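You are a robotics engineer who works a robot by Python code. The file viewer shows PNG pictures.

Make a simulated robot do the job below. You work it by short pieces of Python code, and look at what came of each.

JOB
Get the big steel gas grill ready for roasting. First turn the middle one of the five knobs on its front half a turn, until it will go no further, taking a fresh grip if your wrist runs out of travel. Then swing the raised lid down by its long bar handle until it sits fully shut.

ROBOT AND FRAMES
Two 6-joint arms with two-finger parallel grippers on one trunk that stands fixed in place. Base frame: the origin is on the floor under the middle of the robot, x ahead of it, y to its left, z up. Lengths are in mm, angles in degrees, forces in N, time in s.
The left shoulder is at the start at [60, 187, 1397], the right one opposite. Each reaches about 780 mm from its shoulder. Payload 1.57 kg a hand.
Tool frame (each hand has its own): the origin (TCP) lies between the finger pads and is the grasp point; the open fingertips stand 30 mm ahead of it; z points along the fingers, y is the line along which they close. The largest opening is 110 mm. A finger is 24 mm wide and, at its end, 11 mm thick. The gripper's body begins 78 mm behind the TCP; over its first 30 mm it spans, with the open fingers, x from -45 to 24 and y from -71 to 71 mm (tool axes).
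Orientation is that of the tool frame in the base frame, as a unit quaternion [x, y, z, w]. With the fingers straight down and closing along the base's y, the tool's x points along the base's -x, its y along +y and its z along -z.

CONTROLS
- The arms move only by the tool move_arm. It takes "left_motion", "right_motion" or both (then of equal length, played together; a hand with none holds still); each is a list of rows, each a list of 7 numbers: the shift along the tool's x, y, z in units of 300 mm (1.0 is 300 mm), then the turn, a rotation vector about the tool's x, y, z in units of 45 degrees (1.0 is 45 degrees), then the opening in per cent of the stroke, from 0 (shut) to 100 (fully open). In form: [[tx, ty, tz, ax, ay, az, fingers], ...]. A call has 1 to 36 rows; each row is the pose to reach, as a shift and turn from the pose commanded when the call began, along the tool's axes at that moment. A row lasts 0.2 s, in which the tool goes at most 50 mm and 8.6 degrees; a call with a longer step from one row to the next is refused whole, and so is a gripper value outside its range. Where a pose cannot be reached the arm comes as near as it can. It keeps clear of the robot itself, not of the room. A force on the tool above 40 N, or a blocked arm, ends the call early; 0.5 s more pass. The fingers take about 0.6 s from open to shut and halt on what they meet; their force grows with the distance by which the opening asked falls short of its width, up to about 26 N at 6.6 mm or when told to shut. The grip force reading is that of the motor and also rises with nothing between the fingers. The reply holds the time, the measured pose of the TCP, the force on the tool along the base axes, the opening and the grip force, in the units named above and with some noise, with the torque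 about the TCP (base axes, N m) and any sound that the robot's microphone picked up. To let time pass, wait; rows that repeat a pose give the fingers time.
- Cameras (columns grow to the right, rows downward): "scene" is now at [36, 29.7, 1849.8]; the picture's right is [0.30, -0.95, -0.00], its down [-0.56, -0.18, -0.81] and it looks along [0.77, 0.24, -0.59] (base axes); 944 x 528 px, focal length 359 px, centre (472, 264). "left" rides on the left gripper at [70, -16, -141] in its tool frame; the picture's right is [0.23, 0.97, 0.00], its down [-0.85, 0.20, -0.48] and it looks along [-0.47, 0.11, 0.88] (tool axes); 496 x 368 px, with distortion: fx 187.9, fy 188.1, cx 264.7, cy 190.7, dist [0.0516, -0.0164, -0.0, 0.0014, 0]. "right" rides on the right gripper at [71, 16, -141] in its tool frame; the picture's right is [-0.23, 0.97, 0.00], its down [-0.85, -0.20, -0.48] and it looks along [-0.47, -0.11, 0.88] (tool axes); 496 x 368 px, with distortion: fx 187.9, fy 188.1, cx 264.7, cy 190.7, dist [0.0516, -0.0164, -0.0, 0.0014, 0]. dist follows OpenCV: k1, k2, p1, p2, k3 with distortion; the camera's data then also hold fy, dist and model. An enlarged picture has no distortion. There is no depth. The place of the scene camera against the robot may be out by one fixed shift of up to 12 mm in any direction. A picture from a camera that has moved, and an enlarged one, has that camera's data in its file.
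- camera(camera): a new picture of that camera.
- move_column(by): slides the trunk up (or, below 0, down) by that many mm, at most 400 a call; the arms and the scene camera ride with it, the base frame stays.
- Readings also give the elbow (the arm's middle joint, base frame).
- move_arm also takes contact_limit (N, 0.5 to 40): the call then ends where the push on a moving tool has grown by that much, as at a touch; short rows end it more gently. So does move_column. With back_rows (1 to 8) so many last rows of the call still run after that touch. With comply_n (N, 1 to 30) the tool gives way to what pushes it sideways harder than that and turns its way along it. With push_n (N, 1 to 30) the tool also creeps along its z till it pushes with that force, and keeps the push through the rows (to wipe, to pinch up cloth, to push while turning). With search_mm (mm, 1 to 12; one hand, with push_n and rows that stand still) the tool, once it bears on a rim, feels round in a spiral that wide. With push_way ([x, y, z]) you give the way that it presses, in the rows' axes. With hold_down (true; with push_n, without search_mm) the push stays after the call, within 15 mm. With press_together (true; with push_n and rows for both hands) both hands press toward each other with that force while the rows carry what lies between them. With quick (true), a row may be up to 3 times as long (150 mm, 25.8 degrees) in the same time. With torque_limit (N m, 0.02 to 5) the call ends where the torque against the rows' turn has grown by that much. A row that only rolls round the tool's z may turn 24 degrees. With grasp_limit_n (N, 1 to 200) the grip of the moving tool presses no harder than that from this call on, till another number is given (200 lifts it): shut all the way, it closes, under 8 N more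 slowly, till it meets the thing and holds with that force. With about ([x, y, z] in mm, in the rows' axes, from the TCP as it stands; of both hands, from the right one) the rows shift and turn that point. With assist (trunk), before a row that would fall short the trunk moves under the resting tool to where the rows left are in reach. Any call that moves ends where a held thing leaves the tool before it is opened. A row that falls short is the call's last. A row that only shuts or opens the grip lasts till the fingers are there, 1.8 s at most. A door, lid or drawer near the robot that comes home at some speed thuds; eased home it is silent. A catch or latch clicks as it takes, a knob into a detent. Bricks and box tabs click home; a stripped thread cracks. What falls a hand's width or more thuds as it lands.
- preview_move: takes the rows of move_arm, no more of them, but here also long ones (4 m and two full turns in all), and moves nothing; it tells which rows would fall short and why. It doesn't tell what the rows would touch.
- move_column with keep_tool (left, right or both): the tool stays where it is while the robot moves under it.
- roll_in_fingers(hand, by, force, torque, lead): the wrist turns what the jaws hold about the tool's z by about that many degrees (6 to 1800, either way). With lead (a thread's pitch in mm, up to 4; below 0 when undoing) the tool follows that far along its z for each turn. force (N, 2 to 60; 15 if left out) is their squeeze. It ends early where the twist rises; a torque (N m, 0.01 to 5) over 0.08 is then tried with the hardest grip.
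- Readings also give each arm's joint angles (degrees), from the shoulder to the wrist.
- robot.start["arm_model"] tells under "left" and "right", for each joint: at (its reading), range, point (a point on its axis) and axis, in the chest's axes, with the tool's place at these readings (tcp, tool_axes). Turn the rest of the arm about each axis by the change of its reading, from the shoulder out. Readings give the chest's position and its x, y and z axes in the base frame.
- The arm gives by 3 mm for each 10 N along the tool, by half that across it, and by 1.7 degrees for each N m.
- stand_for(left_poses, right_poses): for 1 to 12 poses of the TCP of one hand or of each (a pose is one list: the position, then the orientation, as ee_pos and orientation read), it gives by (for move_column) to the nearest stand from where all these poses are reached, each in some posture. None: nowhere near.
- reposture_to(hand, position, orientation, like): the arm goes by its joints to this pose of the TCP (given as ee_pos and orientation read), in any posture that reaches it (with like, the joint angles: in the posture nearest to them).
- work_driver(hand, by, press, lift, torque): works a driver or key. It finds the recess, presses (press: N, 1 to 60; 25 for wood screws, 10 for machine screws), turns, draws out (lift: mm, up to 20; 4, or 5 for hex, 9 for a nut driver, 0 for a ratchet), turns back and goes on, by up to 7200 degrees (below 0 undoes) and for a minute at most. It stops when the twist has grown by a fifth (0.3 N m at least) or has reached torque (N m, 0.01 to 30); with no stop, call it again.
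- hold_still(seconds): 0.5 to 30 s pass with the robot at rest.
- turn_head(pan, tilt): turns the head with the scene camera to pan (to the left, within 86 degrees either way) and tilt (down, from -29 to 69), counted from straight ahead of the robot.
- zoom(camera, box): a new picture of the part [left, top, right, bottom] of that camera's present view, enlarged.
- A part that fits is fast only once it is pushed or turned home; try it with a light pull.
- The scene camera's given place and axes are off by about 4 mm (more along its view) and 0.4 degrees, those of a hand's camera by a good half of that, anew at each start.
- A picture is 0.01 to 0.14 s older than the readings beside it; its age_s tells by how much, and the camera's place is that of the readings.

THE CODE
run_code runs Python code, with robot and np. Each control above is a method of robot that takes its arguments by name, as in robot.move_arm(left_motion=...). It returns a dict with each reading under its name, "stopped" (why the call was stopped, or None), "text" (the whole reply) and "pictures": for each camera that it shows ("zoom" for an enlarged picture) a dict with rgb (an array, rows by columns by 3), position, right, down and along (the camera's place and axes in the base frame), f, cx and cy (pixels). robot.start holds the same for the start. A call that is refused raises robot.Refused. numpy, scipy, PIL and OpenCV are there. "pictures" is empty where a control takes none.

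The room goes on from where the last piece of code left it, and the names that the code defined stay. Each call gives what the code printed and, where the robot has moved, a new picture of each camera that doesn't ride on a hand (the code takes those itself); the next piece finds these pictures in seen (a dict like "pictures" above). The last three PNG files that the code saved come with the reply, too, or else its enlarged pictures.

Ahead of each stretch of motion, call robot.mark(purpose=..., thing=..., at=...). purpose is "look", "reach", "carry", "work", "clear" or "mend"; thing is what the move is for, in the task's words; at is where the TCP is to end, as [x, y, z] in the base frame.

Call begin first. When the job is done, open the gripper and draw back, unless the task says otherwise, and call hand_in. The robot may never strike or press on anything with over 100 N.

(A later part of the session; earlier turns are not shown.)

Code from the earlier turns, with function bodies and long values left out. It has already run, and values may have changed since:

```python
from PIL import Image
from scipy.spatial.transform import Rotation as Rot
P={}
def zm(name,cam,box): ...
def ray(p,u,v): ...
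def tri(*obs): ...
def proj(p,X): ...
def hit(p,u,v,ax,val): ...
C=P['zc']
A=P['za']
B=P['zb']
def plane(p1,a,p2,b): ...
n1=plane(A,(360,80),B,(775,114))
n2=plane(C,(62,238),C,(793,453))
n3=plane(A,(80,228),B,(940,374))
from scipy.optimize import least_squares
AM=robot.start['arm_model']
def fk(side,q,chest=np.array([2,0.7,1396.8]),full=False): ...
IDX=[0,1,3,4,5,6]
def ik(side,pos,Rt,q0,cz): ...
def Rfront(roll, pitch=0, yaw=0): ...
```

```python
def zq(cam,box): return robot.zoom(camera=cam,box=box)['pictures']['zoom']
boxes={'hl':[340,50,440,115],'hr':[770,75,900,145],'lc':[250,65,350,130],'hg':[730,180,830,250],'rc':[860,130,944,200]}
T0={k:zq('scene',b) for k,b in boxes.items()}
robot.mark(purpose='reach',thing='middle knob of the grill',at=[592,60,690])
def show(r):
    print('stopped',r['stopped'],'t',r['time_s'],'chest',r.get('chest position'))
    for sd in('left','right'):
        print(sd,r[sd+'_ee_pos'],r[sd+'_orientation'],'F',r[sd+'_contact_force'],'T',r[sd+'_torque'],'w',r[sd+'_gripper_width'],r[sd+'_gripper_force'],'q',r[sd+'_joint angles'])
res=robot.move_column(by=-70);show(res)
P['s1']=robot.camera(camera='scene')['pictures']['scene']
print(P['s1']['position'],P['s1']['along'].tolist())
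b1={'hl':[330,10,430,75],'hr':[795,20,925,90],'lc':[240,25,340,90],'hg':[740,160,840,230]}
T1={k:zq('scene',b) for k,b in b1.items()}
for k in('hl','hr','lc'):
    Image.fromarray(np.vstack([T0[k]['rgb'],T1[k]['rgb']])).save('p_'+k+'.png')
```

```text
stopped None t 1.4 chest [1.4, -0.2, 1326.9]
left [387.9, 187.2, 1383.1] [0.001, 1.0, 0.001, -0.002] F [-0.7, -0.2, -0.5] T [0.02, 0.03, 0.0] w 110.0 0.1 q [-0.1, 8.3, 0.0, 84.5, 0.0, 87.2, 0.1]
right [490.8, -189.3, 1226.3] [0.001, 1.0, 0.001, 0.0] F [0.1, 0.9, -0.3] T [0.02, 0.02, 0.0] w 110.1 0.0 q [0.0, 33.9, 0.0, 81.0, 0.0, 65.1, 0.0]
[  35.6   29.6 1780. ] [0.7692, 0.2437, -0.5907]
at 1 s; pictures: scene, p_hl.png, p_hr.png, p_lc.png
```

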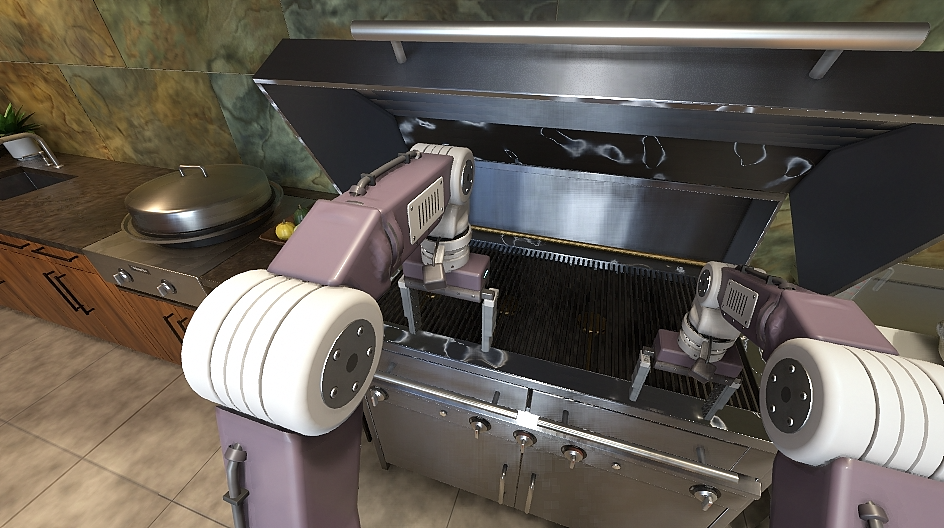

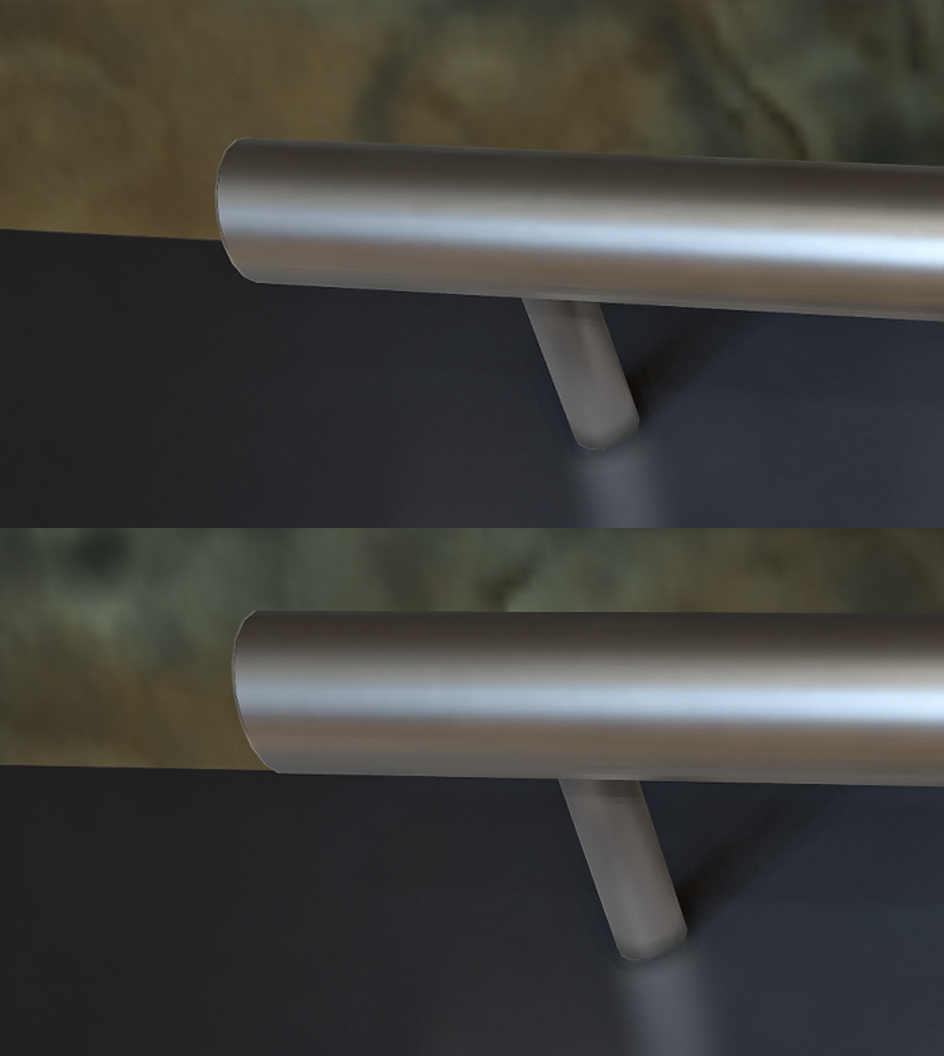

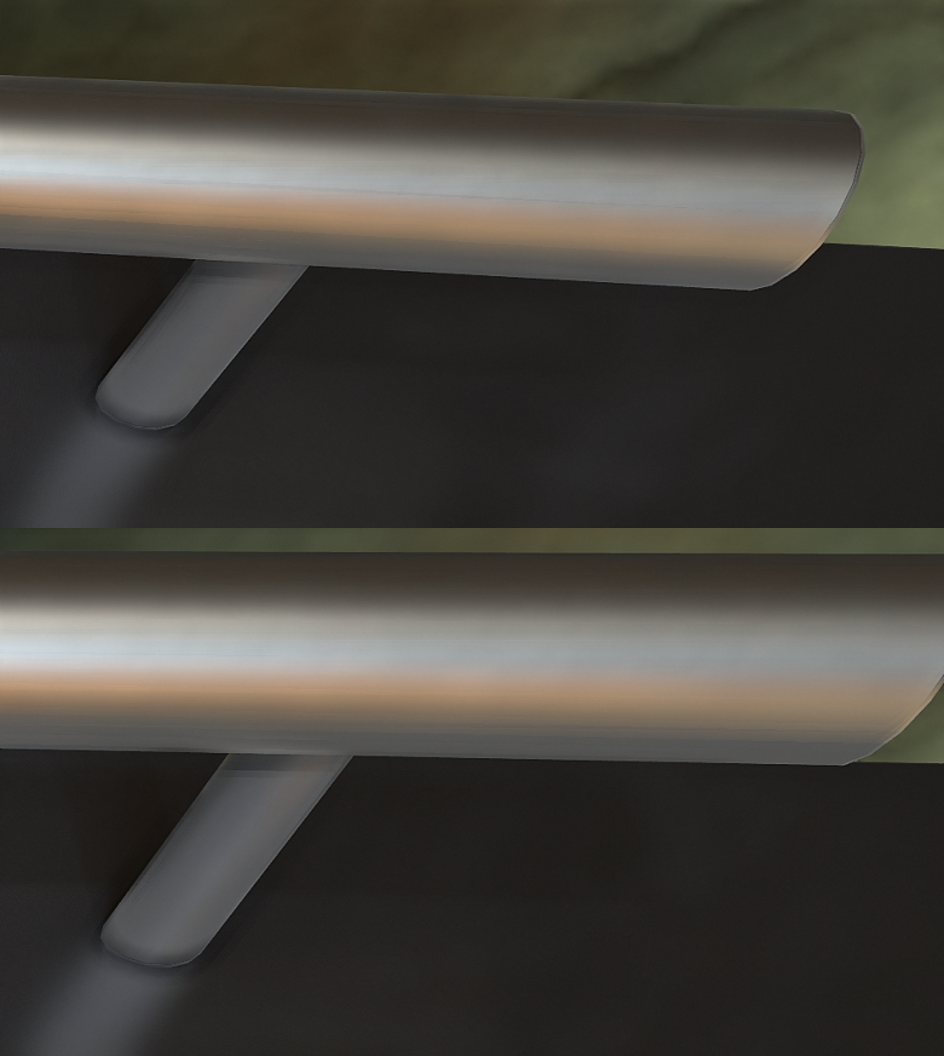

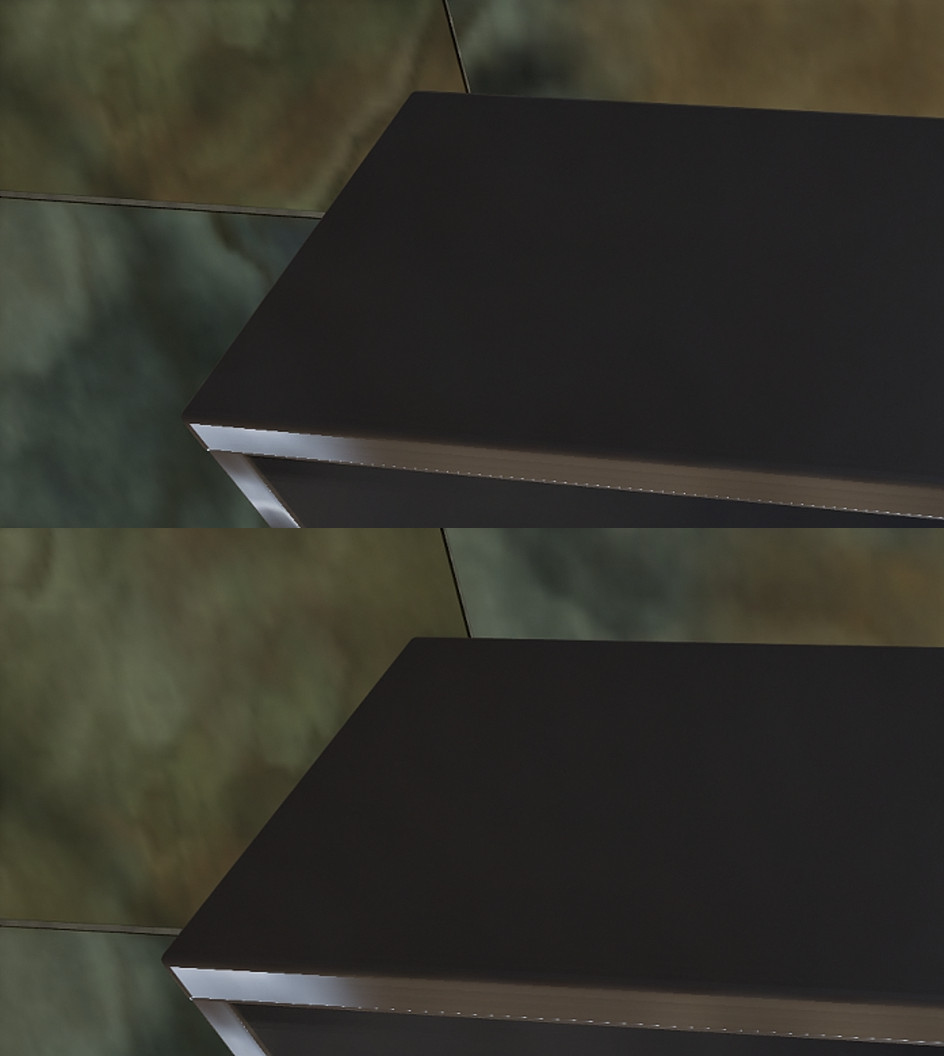

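```python
def t2(k,a,b): return tri((T0[k],*a),(T1[k],b[0],b[1]-528))
print('handle L top',t2('hl',(243,138),(255,611)),'bot',t2('hl',(258,282),(278,772)))
print('handle L centre',t2('hl',(250.5,210),(266.5,691.5)))
print('post L base',t2('hl',(608,432),(652,943)))
print('handle R bot',t2('hr',(752,290),(845,765)))
print('post R base',t2('hr',(143,407),(152,944)))
print('lid corner',t2('lc',(183,417),(162,960)),'top',t2('lc',(413,92),(413,638)))
Image.fromarray(np.vstack([T0['hg']['rgb'],T1['hg']['rgb']])).save('p_hg.png')
zm('zg','scene',[690,130,944,330]);zm('zh','scene',[240,60,500,210])
```

```text
handle L top (array([ 672.1,  439.8, 1754.2]), [0.902561802677532, 0.9025618026775438]) bot (array([ 667.5,  438.3, 1726.1]), [0.32714072991069565, 0.327140729910668])
handle L centre (array([ 669.7,  439. , 1740.3]), [0.6173800496414604, 0.6173800496414096])
post L base (array([ 691.6,  366.9, 1694.2]), [0.37110727455263764, 0.37110727455261144])
handle R bot (array([ 661.1, -318.2, 1731.9]), [0.3518299589401927, 0.3518299589401005])
post R base (array([ 685.6, -247.7, 1699.1]), [0.42844176060154443, 0.4284417606015868])
lid corner (array([ 639.2,  663.6, 1660.9]), [0.26588926620999515, 0.26588926620999015]) top (array([ 748.3,  663.8, 1718. ]), [0.11676401756387328, 0.11676401756386508])
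zg (528, 944, 3) 947.9 -302.1 353.8
zh (528, 944, 3) 1263.8 831.0 718.1
at 1 s; pictures: p_hg.png, zg.png, zh.png
```

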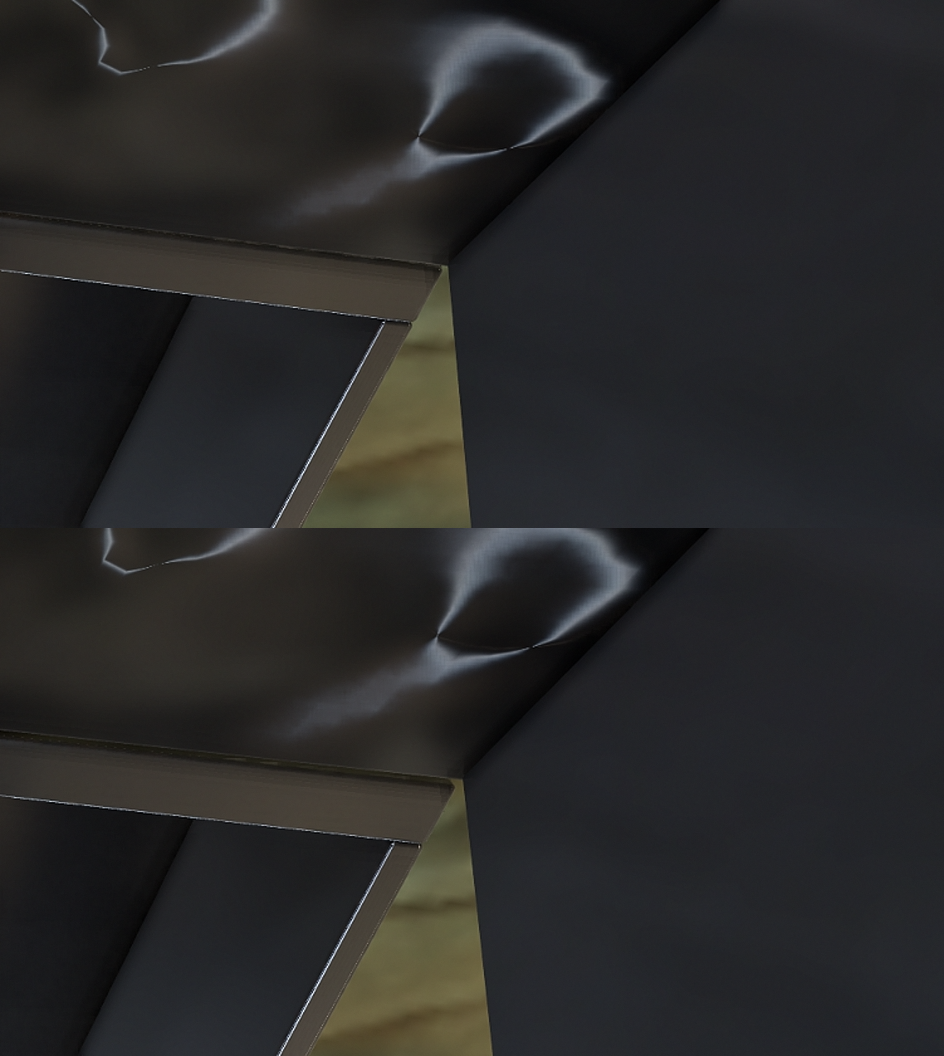

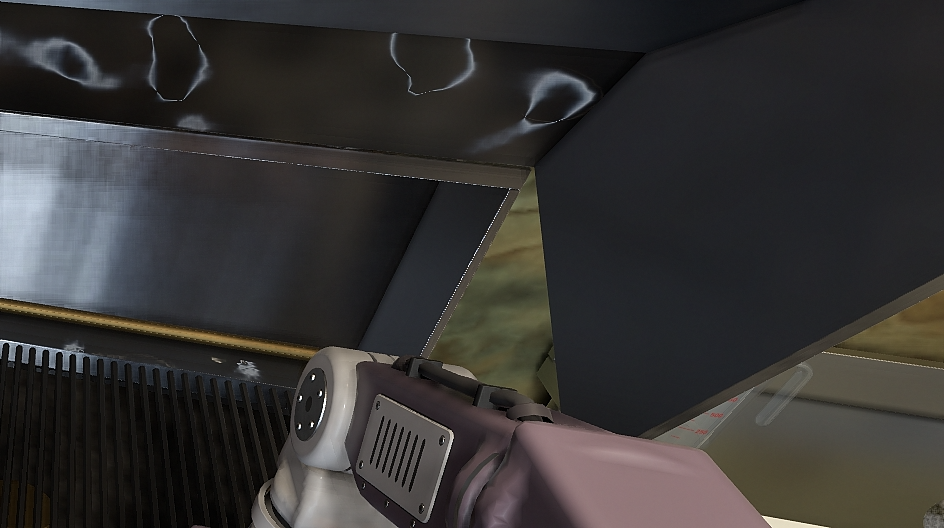

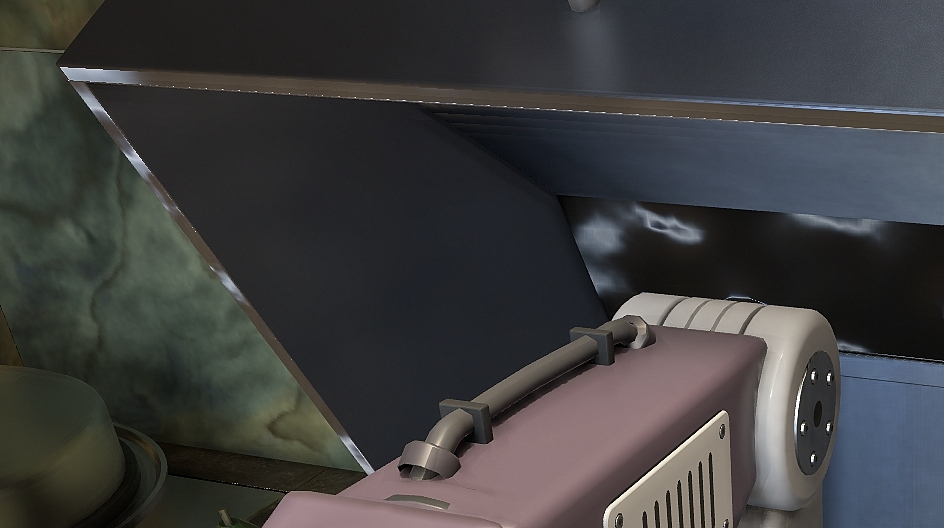

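```python
print('lid back corner',t2('hg',(449,265),(463,779)))
print('wall top corner',t2('hg',(441,267),(454,785)))
print('wall corner low',t2('hg',(411,323),(420,845)))
print('lid side edge',hit(P['zh'],372,470,1,663.6),hit(P['zg'],655,437,1,-545),hit(P['zg'],940,290,1,-545))
res=robot.move_column(by=-395);show(res)
P['s2']=robot.camera(camera='scene')['pictures']['scene']
print(P['s2']['position'])
P['l2']=robot.camera(camera='left')['pictures']['left']
Image.fromarray(P['l2']['rgb']).resize((992,736),Image.LANCZOS).save('l.png')
```

```text
lid back corner (array([1208. , -546.1, 1338. ]), [0.4185975344524763, 0.41859753445236936])
wall top corner (array([1231.8, -555.9, 1326.3]), [0.21794894150208513, 0.21794894150229113])
wall corner low (array([1231.7, -556. , 1300.8]), [0.48036981828879943, 0.4803698182889957])
lid side edge [ 817.   663.6 1341.5] [ 836.9 -545.  1262.2] [ 731.  -545.  1469.5]
stopped None t 6.6 chest [0.7, -0.0, 931.7]
left [387.6, 187.6, 988.1] [0.001, 1.0, 0.001, -0.002] F [0.0, 0.5, -0.3] T [-0.01, 0.01, -0.01] w 110.0 0.0 q [0.1, 8.3, 0.0, 84.6, 0.0, 87.1, 0.0]
right [488.9, -187.8, 830.3] [0.001, 1.0, 0.001, 0.0] F [-0.6, 0.2, 0.4] T [0.02, -0.06, -0.04] w 110.1 0.1 q [0.0, 33.9, 0.0, 81.4, 0.0, 64.7, 0.0]
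[  35.3   29.7 1386. ]
at 7 s; pictures: scene, l.png
```

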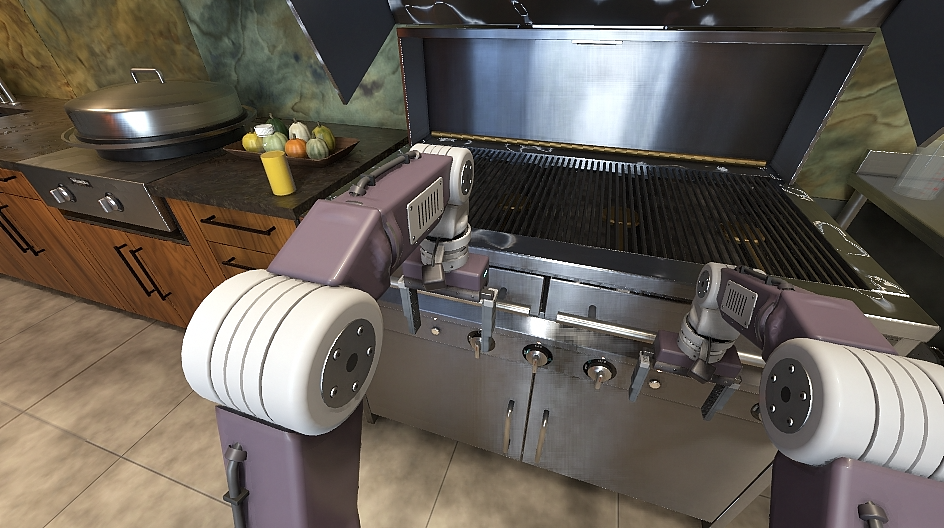

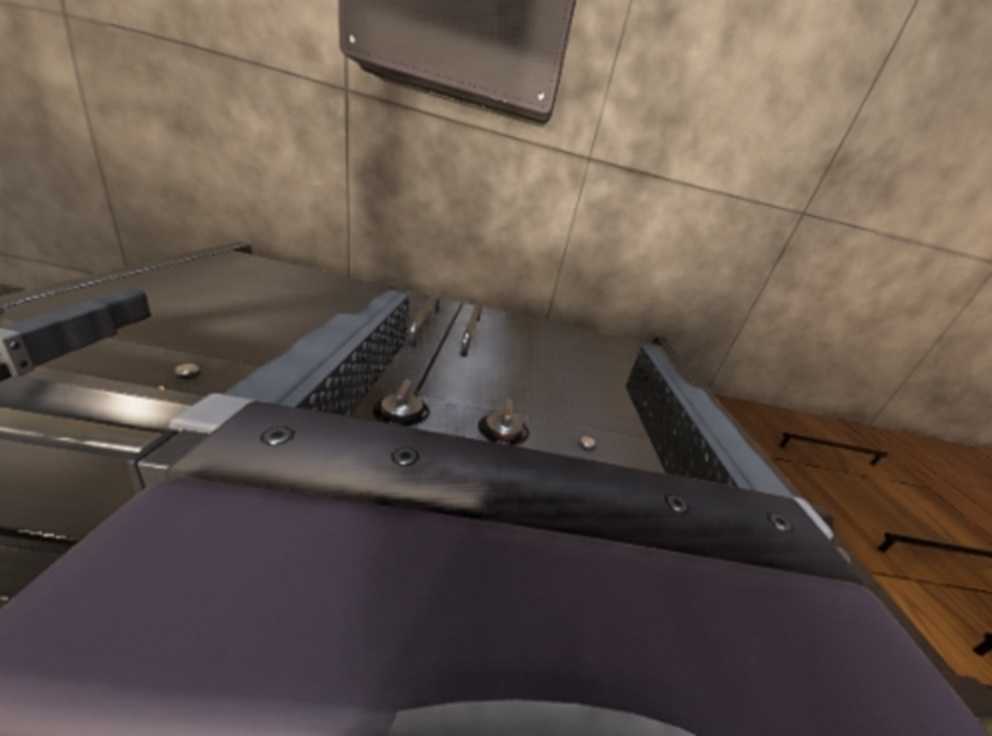

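```python
zm('k2s','scene',[510,338,570,378]);zm('k2l','left',[180,180,222,218]);zm('g2','scene',[800,0,944,80])
Image.fromarray(P['k2l']['rgb']).resize((992,738),Image.LANCZOS).save('k2l.png')
```

```text
k2s (528, 944, 3) 4739.4 -425.6 -976.8
k2l (369, 496, 3) 1832.4 865.3 103.9
g2 (528, 944, 3) 2353.7 -2150.2 1730.7
at 7 s; pictures: k2s.png, g2.png, k2l.png
```

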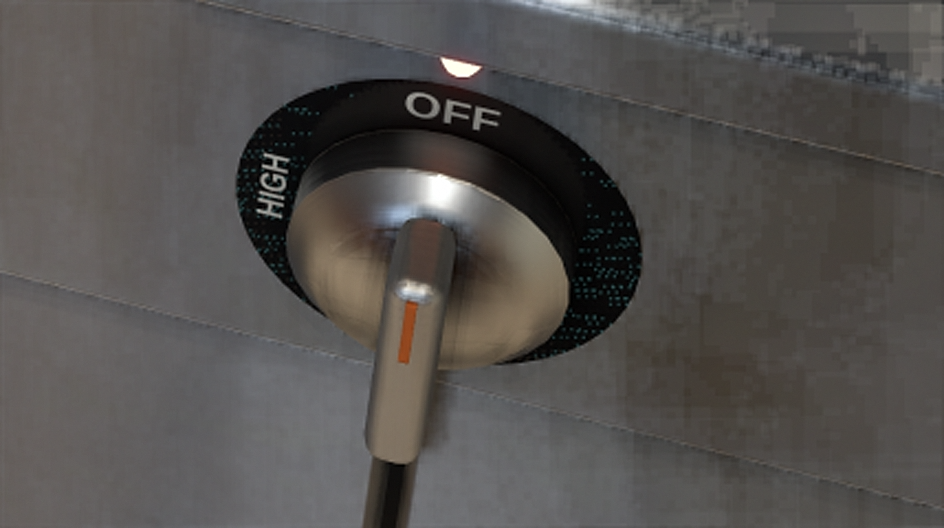

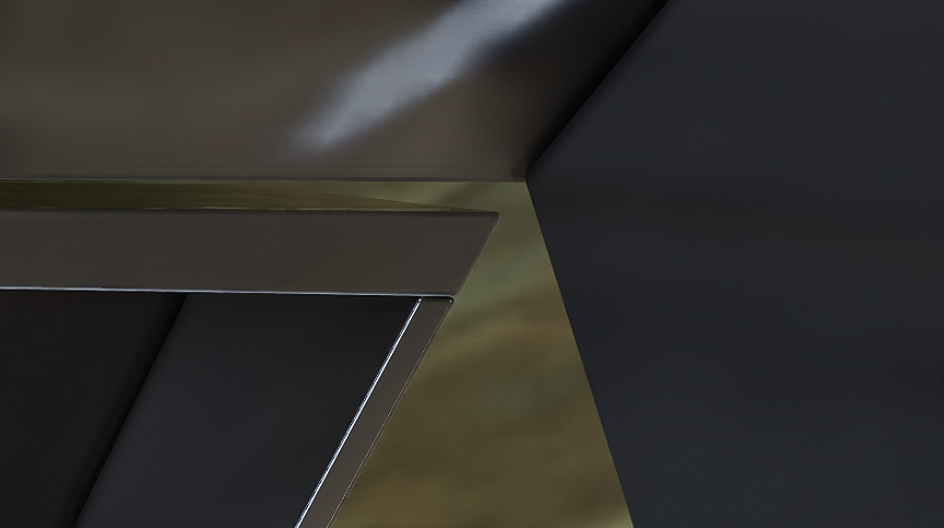

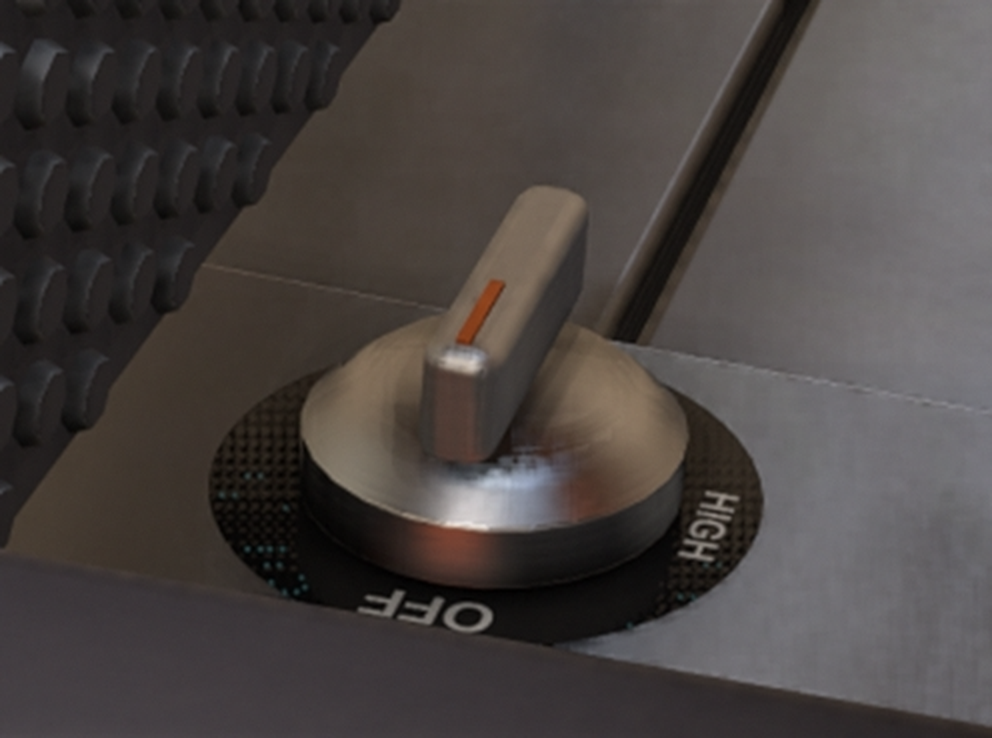

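```python
print('mark centre hands',tri((P['zl2'],256,192),(P['zr2'],231,188),(P['k2l'],481/2,312/2)))
print('mark centre scene',tri((P['zs2'],408.5,369),(P['k2s'],408,332)))
print('OFF scene',tri((P['zs2'],455,138),(P['k2s'],453,112)))
print('lid back corner',tri((T0['hg'],449,265),(P['g2'],525,181)))
print('wall top corner',tri((T0['hg'],441,267),(P['g2'],498,213)))
print('lid tips',hit(P['s2'],345,104,1,663),hit(P['s2'],918,147,1,-545))
print('counter corner',hit(P['s2'],941,325,1,-550),hit(P['s2'],941,325,0,640))
res=robot.move_column(by=-392);show(res)
P['s3']=robot.camera(camera='scene')['pictures']['scene']
print(P['s3']['position'],proj(P['s3'],[603,52,704]))
```

```text
mark centre hands (array([604.7,  60.4, 694.3]), [2.2734936751196524, 2.524678797363554, 2.635395432166929])
mark centre scene (array([609.7,  51. , 684.9]), [1.7764285972567362, 1.7764285972567526])
OFF scene (array([649.3,  50.8, 701. ]), [1.8514366433071814, 1.8514366433072116])
lid back corner (array([1207.4, -543.9, 1338.6]), [2.1066403530094937, 2.106640353009469])
wall top corner (array([1227.6, -551.5, 1328.5]), [2.28119686234366, 2.2811968623436525])
lid tips [ 911.5  663.  1164.3] [ 899.5 -545.  1172.3]
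counter corner [ 634.8 -550.   977. ] [ 640.  -555.   973.5]
stopped None t 12.0 chest [0.9, 0.6, 539.3]
left [387.8, 188.0, 594.8] [0.001, 1.0, 0.001, -0.002] F [-1.0, 0.3, -0.9] T [0.03, -0.01, -0.01] w 110.0 0.0 q [0.1, 8.4, 0.0, 84.4, 0.0, 87.3, 0.0]
right [488.8, -188.2, 440.0] [0.001, 1.0, 0.001, 0.0] F [-0.6, -0.2, 0.5] T [0.0, 0.01, 0.0] w 110.1 0.0 q [0.0, 34.0, 0.0, 80.9, 0.0, 65.1, 0.0]
[ 34.8  29.7 993.2] [560.  210.9]
at 12 s; pictures: scene
```

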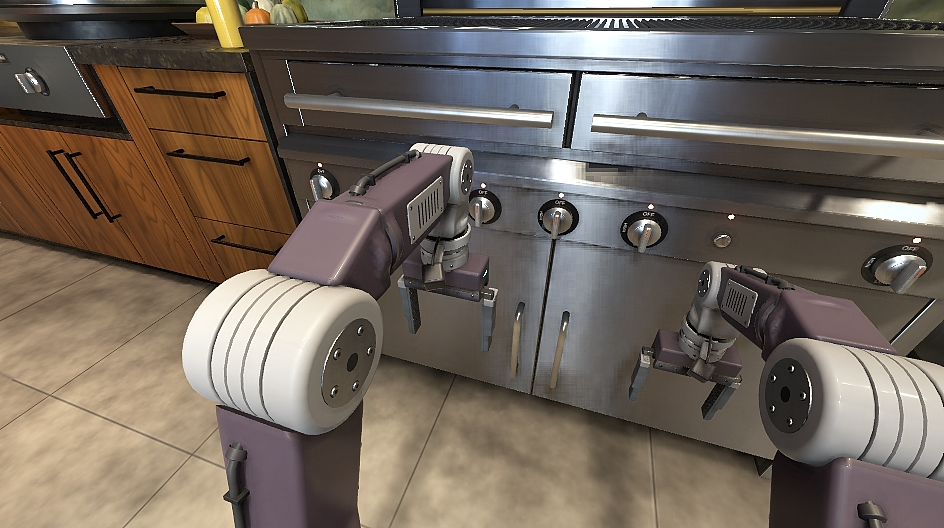

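```python
zm('k3s','scene',[525,190,590,245])
```

```text
k3s (528, 944, 3) 3446.8 -348.8 710.4
at 12 s; pictures: k3s.png
```

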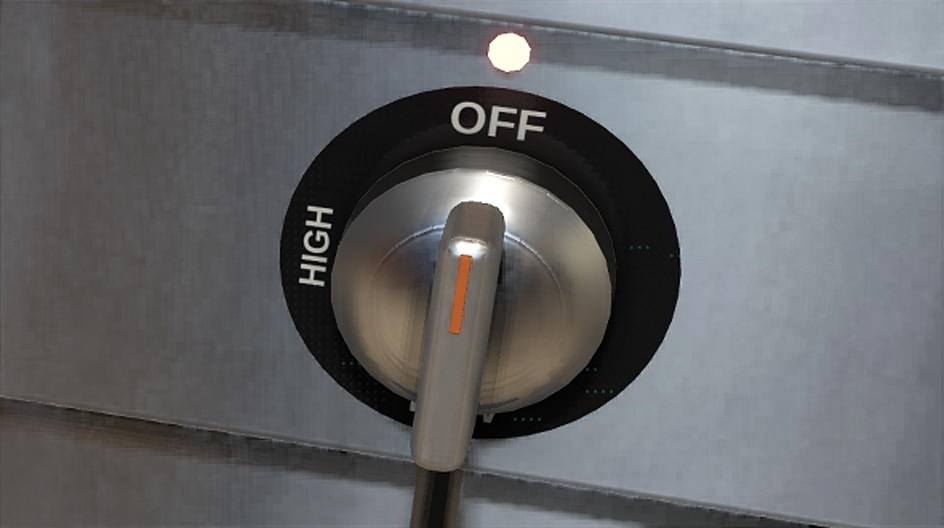

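```python
K=P['k3s']
M,e=tri((P['zs2'],408.5,369),(P['k2s'],408,332),(K,461,294));print('mark scene',M,e)
M2,e=tri((P['k2s'],408,332),(K,461,294));print('mark scene 2',M2,e)
O,e=tri((P['k2s'],453,112),(K,498,121));print('OFF',O,e)
H,e=tri((P['k2s'],273,186),(K,316,246));print('HIGH',H,e)
def circ(p,pts,x):
    Q=np.array([hit(p,u,v,0,x)[1:] for u,v in pts])
    r=least_squares(lambda c:np.linalg.norm(Q-c[:2],axis=1)-c[2],np.r_[Q.mean(0),30]);return r.x,r.fun
print('dial',circ(K,[(481,86),(280,255),(681,268),(490,438),(340,136),(622,136),(620,390)],O[0]))
for n,uv in [('blade front top',(467,243)),('blade front bottom',(437,469)),('l edge',(424,350)),('r edge',(481,356))]:
    print(n,hit(K,*uv,0,M2[0]+1))
print('blade back top',tri((P['k2s'],428,222),(K,477,204)))
print('all',tri((P['k2s'],408,332),(K,461,294),(P['k2l'],481/2,312/2),(P['zl2'],256,192),(P['zr2'],231,188)))
```

```text
mark scene [612.9  52.7 679.6] [3.4147159451173885, 0.8840193149157928, 3.20059602074472]
mark scene 2 [615.4  54.5 677.8] [1.4986722831235118, 1.4986722831235166]
OFF [655.1  54.4 694.2] [1.5714296519649618, 1.571429651964995]
HIGH [654.7  85.7 662.4] [1.4758681576887318, 1.4758681576887906]
dial (array([ 55.4, 662.6,  38.6]), array([-0.1,  0.2, -0.2,  0.2, -0.3,  0.5, -0.2]))
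blade front top [616.4  56.4 687.8]
blade front bottom [616.4  55.4 639. ]
l edge [616.4  61.2 664.3]
r edge [616.4  50.6 664.9]
blade back top (array([633.9,  54.9, 687.1]), [1.5874145584099066, 1.587414558409879])
all (array([607.9,  57.8, 685.3]), [5.1884059101080595, 3.7707137312462335, 0.8975306448677475, 0.8353430301371217, 7.345386964148608])
at 12 s; pictures: none, as the robot has not moved
```

```python
def pose(r,sd): return np.array(r[sd+'_ee_pos'],float),Rot.from_quat(r[sd+'_orientation']).as_matrix()
def mkrows(p0,R0,poses,grips):
    rows=[]
    for (p,Rt),g in zip(poses,grips):
        rows.append([float(v) for v in np.r_[R0.T@(p-p0)/300,np.degrees(Rot.from_matrix(R0.T@Rt).as_rotvec())/45,g]])
    return rows
def steps(p0,R0,poses):
    a=[(p0,R0)]+list(poses)
    return max(np.linalg.norm(b[0]-c[0]) for b,c in zip(a[1:],a)),max(np.degrees(Rot.from_matrix(c[1].T@b[1]).magnitude()) for b,c in zip(a[1:],a))
def ss(x): x=np.clip(x,0,1);return x*x*(3-2*x)
def ease(x,a=.2):
    x=np.clip(x,0,1);v=1/(1-a)
    return np.where(x<a,v*x*x/(2*a),np.where(x>1-a,1-v*(1-x)**2/(2*a),v*(x-a/2)))
cz=res['chest position'][2];ch=np.array([3.5,0.7,cz])
p0,R0=pose(res,'left');q0=np.array(res['left_joint angles'])
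print('fk check',fk('left',q0,ch)[0],p0)
pT=np.array([535,58,672.]);RT=Rfront(0)
q1,e=ik('left',pT,RT,[0,40,0,90,0,-30,0],cz);print(q1,e)
N=22;poses=[];d0=p0-fk('left',q0,ch)[0]
for i in range(1,N+1):
    u=i/N;q=q0.copy()
    q[0]=q0[0]+(q1[0]-q0[0])*ease(u/.95)
    for j in(1,3): q[j]=q0[j]+(q1[j]-q0[j])*ease(u/.85)
    q[5]=q0[5]+(q1[5]-q0[5])*ease(u/.95)
    for j in(4,6): q[j]=q0[j]+(q1[j]-q0[j])*ss((u-.58)/.42)
    p,Rt=fk('left',q,ch);p=p+d0*(1-u)
    poses.append((p,Rt));print(i,q,p,p+30*Rt[:,2])
poses[-1]=(pT,RT)
print(steps(p0,R0,poses))
rows=mkrows(p0,R0,poses,[100-55*ss(i/N*1.2) for i in range(1,N+1)])
print(robot.preview_move(left_motion=rows)['text'])
```

```text
fk check [388.6 188.6 596. ] [387.8 188.  594.8]
[-29.4   5.3   0.  128.3  39.3 -50.9 -27.3] 2.8104842604459366e-13
1 [-0.1  8.4  0.  84.8  0.  86.3  0. ] [390.5 186.8 593.3] [390.8 186.8 563.3]
2 [-0.7  8.3  0.  86.   0.  83.3  0. ] [398.3 183.1 588.8] [399.6 183.1 558.9]
3 [-1.8  8.2  0.  87.9  0.  78.4  0. ] [411.1 176.5 581.9] [414.  176.4 552.1]
4 [-3.3  8.   0.  90.7  0.  71.5  0. ] [428.3 166.5 573.5] [433.5 166.2 544. ]
5 [-5.   7.8  0.  93.6  0.  63.3  0. ] [448.7 153.4 566.9] [456.7 152.7 538. ]
6 [-6.8  7.6  0.  96.5  0.  55.   0. ] [467.5 139.1 562.5] [478.2 137.8 534.5]
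7 [-8.6  7.3  0.  99.5  0.  46.7  0. ] [484.5 123.8 560.3] [497.8 121.8 533.4]
8 [-10.3   7.1   0.  102.4   0.   38.5   0. ] [499.3 107.7 560.2] [515.  104.9 534.8]
9 [-12.1   6.9   0.  105.3   0.   30.2   0. ] [511.8  91.  562.1] [529.7  87.2 538.3]
10 [-13.9   6.7   0.  108.3   0.   21.9   0. ] [521.8  74.  566. ] [541.7  69.1 544.1]
11 [-15.6   6.5   0.  111.2   0.   13.7   0. ] [529.2  56.8 571.7] [550.9  50.7 551.8]
12 [-17.4   6.3   0.  114.1   0.    5.4   0. ] [533.7  39.7 579. ] [556.9  32.4 561.5]
13 [-19.2   6.1   0.  117.1   0.1  -2.9  -0.1] [535.4  23.  587.9] [559.9  14.5 572.8]
14 [-20.9   5.9   0.  120.    1.9 -11.1  -1.3] [534.8   8.4 598.2] [560.3  -1.2 585.7]
15 [-22.7   5.7   0.  123.    5.8 -19.4  -4. ] [533.   -0.6 609.4] [559.5 -10.6 599.5]
16 [-24.5   5.5   0.  125.5  11.1 -27.7  -7.7] [532.2  -2.5 623.8] [559.7 -12.1 616.7]
17 [-26.2   5.4   0.  127.2  17.2 -35.8 -12. ] [532.8   2.7 642.5] [561.4  -5.5 638.4]
18 [-27.7   5.4   0.  128.1  23.6 -42.6 -16.4] [533.6  14.7 658.9] [562.9   8.5 657.2]
19 [-28.7   5.3   0.  128.3  29.6 -47.3 -20.5] [534.6  29.7 670.8] [564.3  25.8 670.7]
20 [-29.3   5.3   0.  128.3  34.6 -50.1 -24. ] [534.8  44.  675.6] [564.8  42.2 676. ]
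21 [-29.4   5.3   0.  128.3  38.  -50.9 -26.4] [534.9  54.2 673.9] [564.9  53.7 674.1]
22 [-29.4   5.3   0.  128.3  39.3 -50.9 -27.3] [535.  58. 672.] [565.  58. 672.]
(np.float64(25.13122256579487), np.float64(6.58716357603236))
every row is in reach
at 12 s; pictures: scene
```

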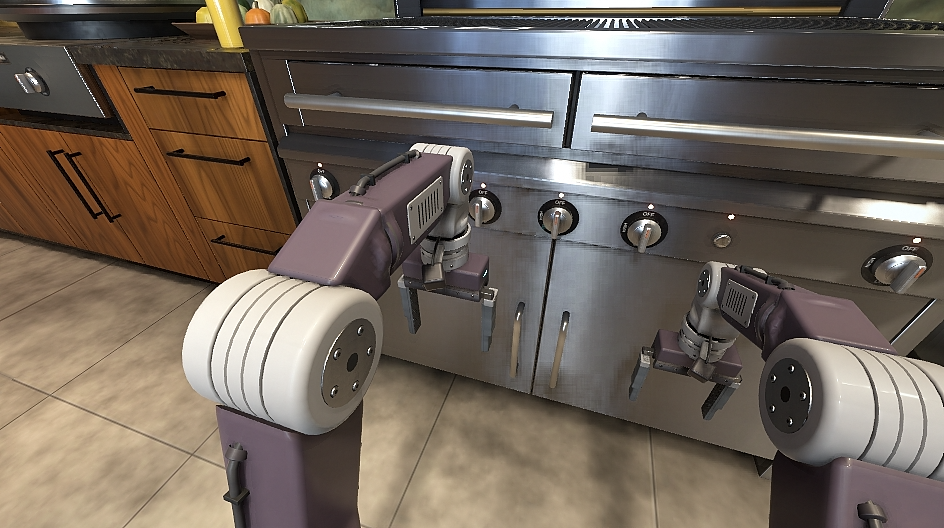

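```python
from scipy.optimize import brentq
N=20;poses=[]
for i in range(1,N+1):
    u=i/N;q=q0.copy()
    for j in(1,3): q[j]=q0[j]+(q1[j]-q0[j])*ease(u/.8)
    q[5]=q0[5]+(q1[5]-q0[5])*ease(u/.95)
    for j in(4,6): q[j]=q0[j]+(q1[j]-q0[j])*ss((u-.58)/.42)
    yt=p0[1]+(pT[1]-p0[1])*ease(u/.9)
    def g(a):
        qq=q.copy();qq[0]=a;return fk('left',qq,ch)[0][1]+d0[1]*(1-u)-yt
    q[0]=brentq(g,-60,20)
    p,Rt=fk('left',q,ch);p=p+d0*(1-u)
    poses.append((p,Rt));print(i,q,p,p+30*Rt[:,2])
poses[-1]=(pT,RT)
print(steps(p0,R0,poses))
rows=mkrows(p0,R0,poses,[100-58*ss(i/N*1.2) for i in range(1,N+1)])
pv=robot.preview_move(left_motion=rows)['text'];print(pv)
if 'every row is in reach' in pv and max((p+30*Rt[:,2])[0] for p,Rt in poses)<570:
    res=robot.move_arm(left_motion=rows);show(res)
    P['l4']=robot.camera(camera='left')['pictures']['left']
    Image.fromarray(P['l4']['rgb']).resize((992,736),Image.LANCZOS).save('l.png')
```

```text
1 [-0.1  8.4  0.  84.9  0.  86.1  0. ] [390.8 186.7 592.7] [391.1 186.7 562.7]
2 [-0.8  8.3  0.  86.5  0.  82.5  0. ] [399.5 183.  586.6] [401.  183.  556.6]
3 [-1.8  8.1  0.  89.2  0.  76.5  0. ] [413.6 176.7 577. ] [416.8 176.6 547.2]
4 [-3.   7.8  0.  92.6  0.  68.2  0. ] [433.4 168.1 566.7] [439.3 167.8 537.3]
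5 [-4.1  7.6  0.  96.1  0.  59.1  0. ] [454.9 159.1 559.2] [463.8 158.5 530.5]
6 [-5.2  7.3  0.  99.5  0.  50.   0. ] [474.7 150.1 554.2] [486.5 149.  526.6]
7 [ -6.2   7.1   0.  102.9   0.   40.9   0. ] [492.5 141.1 551.7] [507.1 139.5 525.4]
8 [ -7.1   6.9   0.  106.4   0.   31.8   0. ] [508.3 132.  551.6] [525.3 129.9 527. ]
9 [ -8.    6.6   0.  109.8   0.   22.8   0. ] [521.6 123.  553.8] [541.  120.3 531.1]
10 [ -8.9   6.4   0.  113.2   0.   13.7   0. ] [532.4 114.  558.2] [554.  110.6 537.6]
11 [ -9.8   6.2   0.  116.7   0.    4.6   0. ] [540.4 104.9 564.6] [563.9 100.9 546.5]
12 [-10.8   5.9   0.  120.1   0.3  -4.5  -0.2] [545.5  95.9 573. ] [570.6  91.2 557.4]
13 [-12.1   5.7   0.  123.5   2.9 -13.6  -2. ] [547.5  86.9 583.1] [574.1  81.6 570.2]
14 [-14.2   5.5   0.  126.2   7.8 -22.7  -5.4] [549.   77.9 599.4] [576.8  72.5 589.6]
15 [-17.2   5.4   0.  127.8  14.1 -31.8  -9.8] [549.9  69.3 623.1] [578.8  64.4 616.8]
16 [-20.8   5.3   0.  128.3  21.1 -40.1 -14.6] [548.8  63.  649.5] [578.4  59.2 646.8]
17 [-24.3   5.3   0.  128.3  27.8 -46.1 -19.3] [544.7  59.3 667.8] [574.6  56.8 667.3]
18 [-27.2   5.3   0.  128.3  33.7 -49.7 -23.4] [539.7  58.  675.2] [569.7  56.9 675.6]
19 [-28.9   5.3   0.  128.3  37.8 -50.9 -26.2] [536.2  58.  674.2] [566.2  57.7 674.5]
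20 [-29.4   5.3   0.  128.3  39.3 -50.9 -27.3] [535.  58. 672.] [565.  58. 672.]
(np.float64(27.201885878497883), np.float64(7.199292498969873))
every row is in reach
at 12 s; pictures: scene
```

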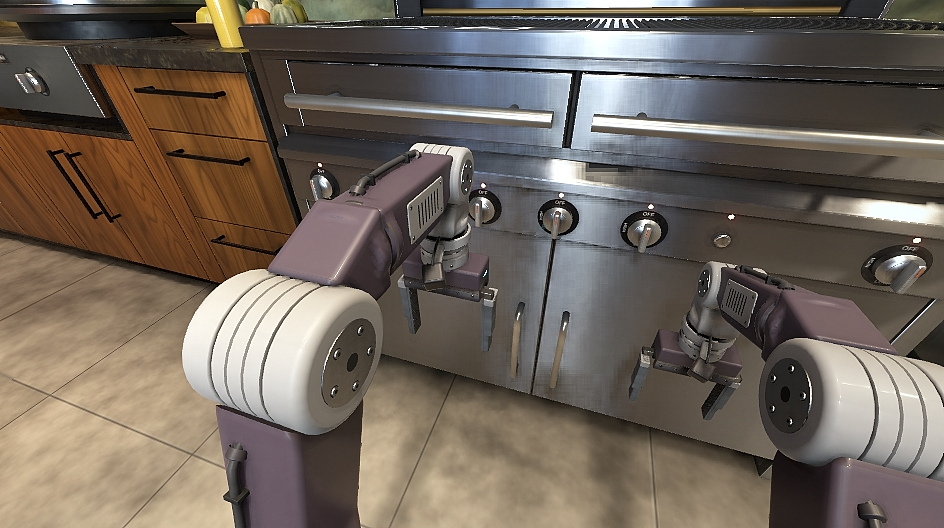

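```python
N=20;poses=[];qp=q0.copy();qs=[]
for i in range(1,N+1):
    u=i/N;q=qp.copy()
    q[5]=q0[5]+(q1[5]-q0[5])*ease(u/.95)
    for j in(4,6): q[j]=q0[j]+(q1[j]-q0[j])*ss((u-.58)/.42)
    pt=p0+(pT-p0)*np.array([1-(1-ease(u))**1.6,ease(u),ease(u)**1.5])
    def g(a):
        qq=q.copy();qq[[0,1,3]]=a;return fk('left',qq,ch)[0]+d0*(1-u)-pt
    q[[0,1,3]]=least_squares(g,q[[0,1,3]]).x;qp=q;qs.append(q)
    p,Rt=fk('left',q,ch);p=p+d0*(1-u)
    poses.append((p,Rt));print(i,q,p,p+30*Rt[:,2])
poses[-1]=(pT,RT)
st=steps(p0,R0,poses);print(st)
rows=mkrows(p0,R0,poses,[100-58*ss(i/N*1.2) for i in range(1,N+1)])
pv=robot.preview_move(left_motion=rows)['text'];print(pv)
qs=np.array(qs)
if 'every row is in reach' in pv and max((p+30*Rt[:,2])[0] for p,Rt in poses)<570 and st[1]<8.5 and qs[:,3].max()<142 and qs[:,1].min()>-12:
    res=robot.move_arm(left_motion=rows);show(res)
    P['l4']=robot.camera(camera='left')['pictures']['left']
    Image.fromarray(P['l4']['rgb']).resize((992,736),Image.LANCZOS).save('l.png')
```

```text
1 [-0.1  7.9  0.  85.1  0.  86.1  0. ] [389.6 187.  594.9] [390.2 187.  564.9]
2 [-0.6  6.2  0.  87.2  0.  82.5  0. ] [395.1 183.9 595.2] [397.2 183.9 565.3]
3 [-1.4  3.7  0.  90.7  0.  76.5  0. ] [404.  178.9 596.2] [408.8 178.7 566.6]
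4 [-2.5  0.5  0.  95.5  0.  68.2  0. ] [416.1 171.8 598.2] [424.4 171.4 569.4]
5 [ -3.7  -2.5   0.  100.4   0.   59.1   0. ] [429.4 163.6 601.1] [441.1 162.9 573.5]
6 [ -4.8  -5.    0.  105.2   0.   50.    0. ] [442.1 155.5 604.4] [457.  154.2 578.4]
7 [ -5.9  -6.9   0.  109.7   0.   40.9   0. ] [454.2 147.4 608.3] [471.9 145.6 584.1]
8 [ -6.8  -8.2   0.  113.9   0.   31.8   0. ] [465.6 139.3 612.5] [485.8 136.8 590.5]
9 [ -7.8  -9.    0.  117.7   0.   22.8   0. ] [476.4 131.1 617.1] [498.7 128.1 597.3]
10 [ -8.7  -9.2   0.  121.2   0.   13.7   0. ] [486.4 123.  622.1] [510.6 119.3 604.6]
11 [ -9.5  -8.8   0.  124.3   0.    4.6   0. ] [495.8 114.9 627.4] [521.4 110.6 612.4]
12 [-10.4  -7.9   0.  127.    0.3  -4.5  -0.2] [504.4 106.7 632.9] [531.2 101.8 620.5]
13 [-11.6  -6.4   0.  129.3   2.9 -13.6  -2. ] [512.1  98.6 638.8] [539.9  93.3 628.9]
14 [-13.6  -4.5   0.  131.1   7.8 -22.7  -5.4] [519.   90.5 644.9] [547.6  85.2 637.7]
15 [-16.6  -2.1   0.  132.3  14.1 -31.8  -9.8] [524.9  82.4 651.3] [554.1  77.7 646.6]
16 [-20.3   0.7   0.  132.4  21.1 -40.1 -14.6] [529.7  74.3 658. ] [559.4  70.7 655.5]
17 [-24.    3.    0.  131.4  27.8 -46.1 -19.3] [532.9  67.1 664. ] [562.8  64.9 663.1]
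18 [-27.    4.6   0.  130.1  33.7 -49.7 -23.4] [534.4  62.1 668.4] [564.4  61.  668.3]
19 [-28.8   5.3   0.  128.8  37.8 -50.9 -26.2] [534.9  59.  671.1] [564.9  58.8 671.2]
20 [-29.4   5.3   0.  128.3  39.3 -50.9 -27.3] [535.  58. 672.] [565.  58. 672.]
(np.float64(15.838808262065267), np.float64(7.215368596661318))
every row is in reach
stopped None t 17.1 chest [0.8, 0.5, 539.3]
left [534.5, 58.9, 674.5] [-0.001, 0.705, 0.0, 0.71] F [-0.6, 0.6, -0.5] T [-0.04, 0.03, -0.02] w 46.5 0.0 q [-29.2, 5.0, 0.0, 128.3, 38.8, -50.9, -27.1]
right [488.8, -187.6, 439.5] [0.001, 1.0, 0.001, 0.0] F [0.3, 0.3, -0.5] T [0.01, 0.01, 0.01] w 110.1 0.0 q [0.0, 34.0, 0.0, 81.0, 0.0, 65.0, 0.0]
at 17 s; pictures: scene, l.png
```

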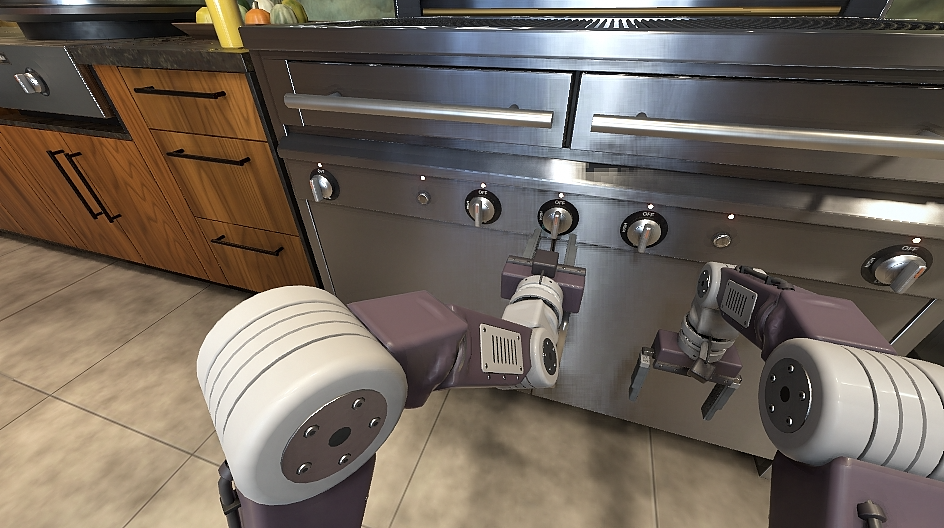

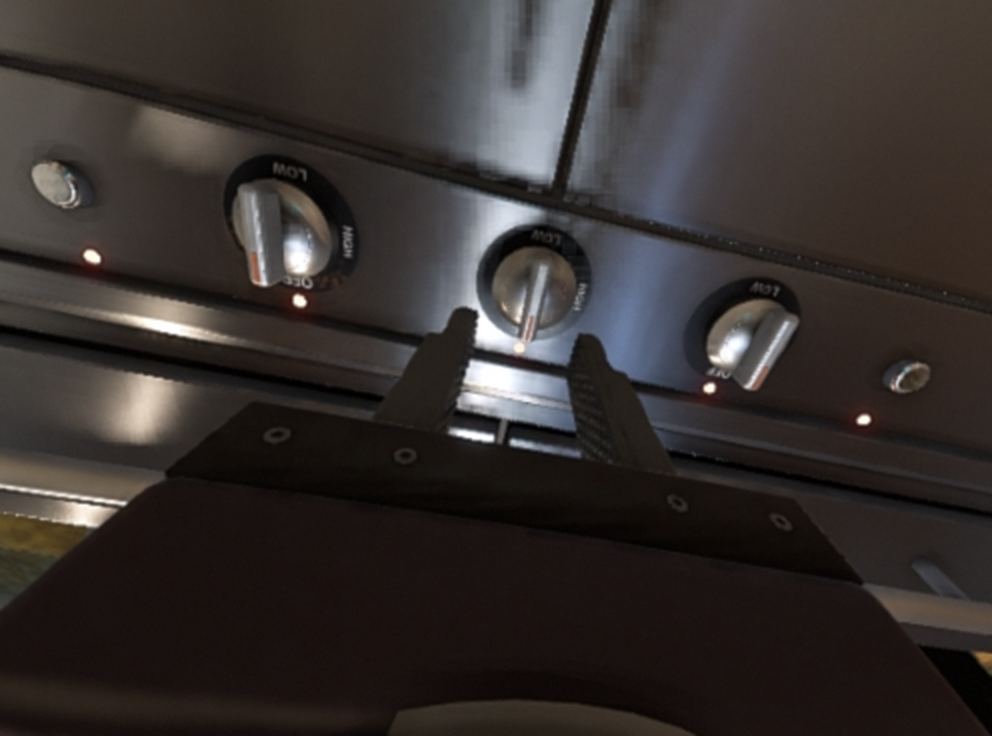

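```python
zm('k4l','left',[215,100,320,195]);zm('k4s','scene',[510,190,610,280])
Image.fromarray(P['k4l']['rgb']).resize((992,738),Image.LANCZOS).save('k4l.png')
print(P['k4l']['position'])
```

```text
k4l (369, 496, 3) 738.0 237.3 351.9
k4s (528, 944, 3) 2106.4 -44.3 434.1
[393.4  41.4 602.8]
at 17 s; pictures: k4s.png, k4l.png
```

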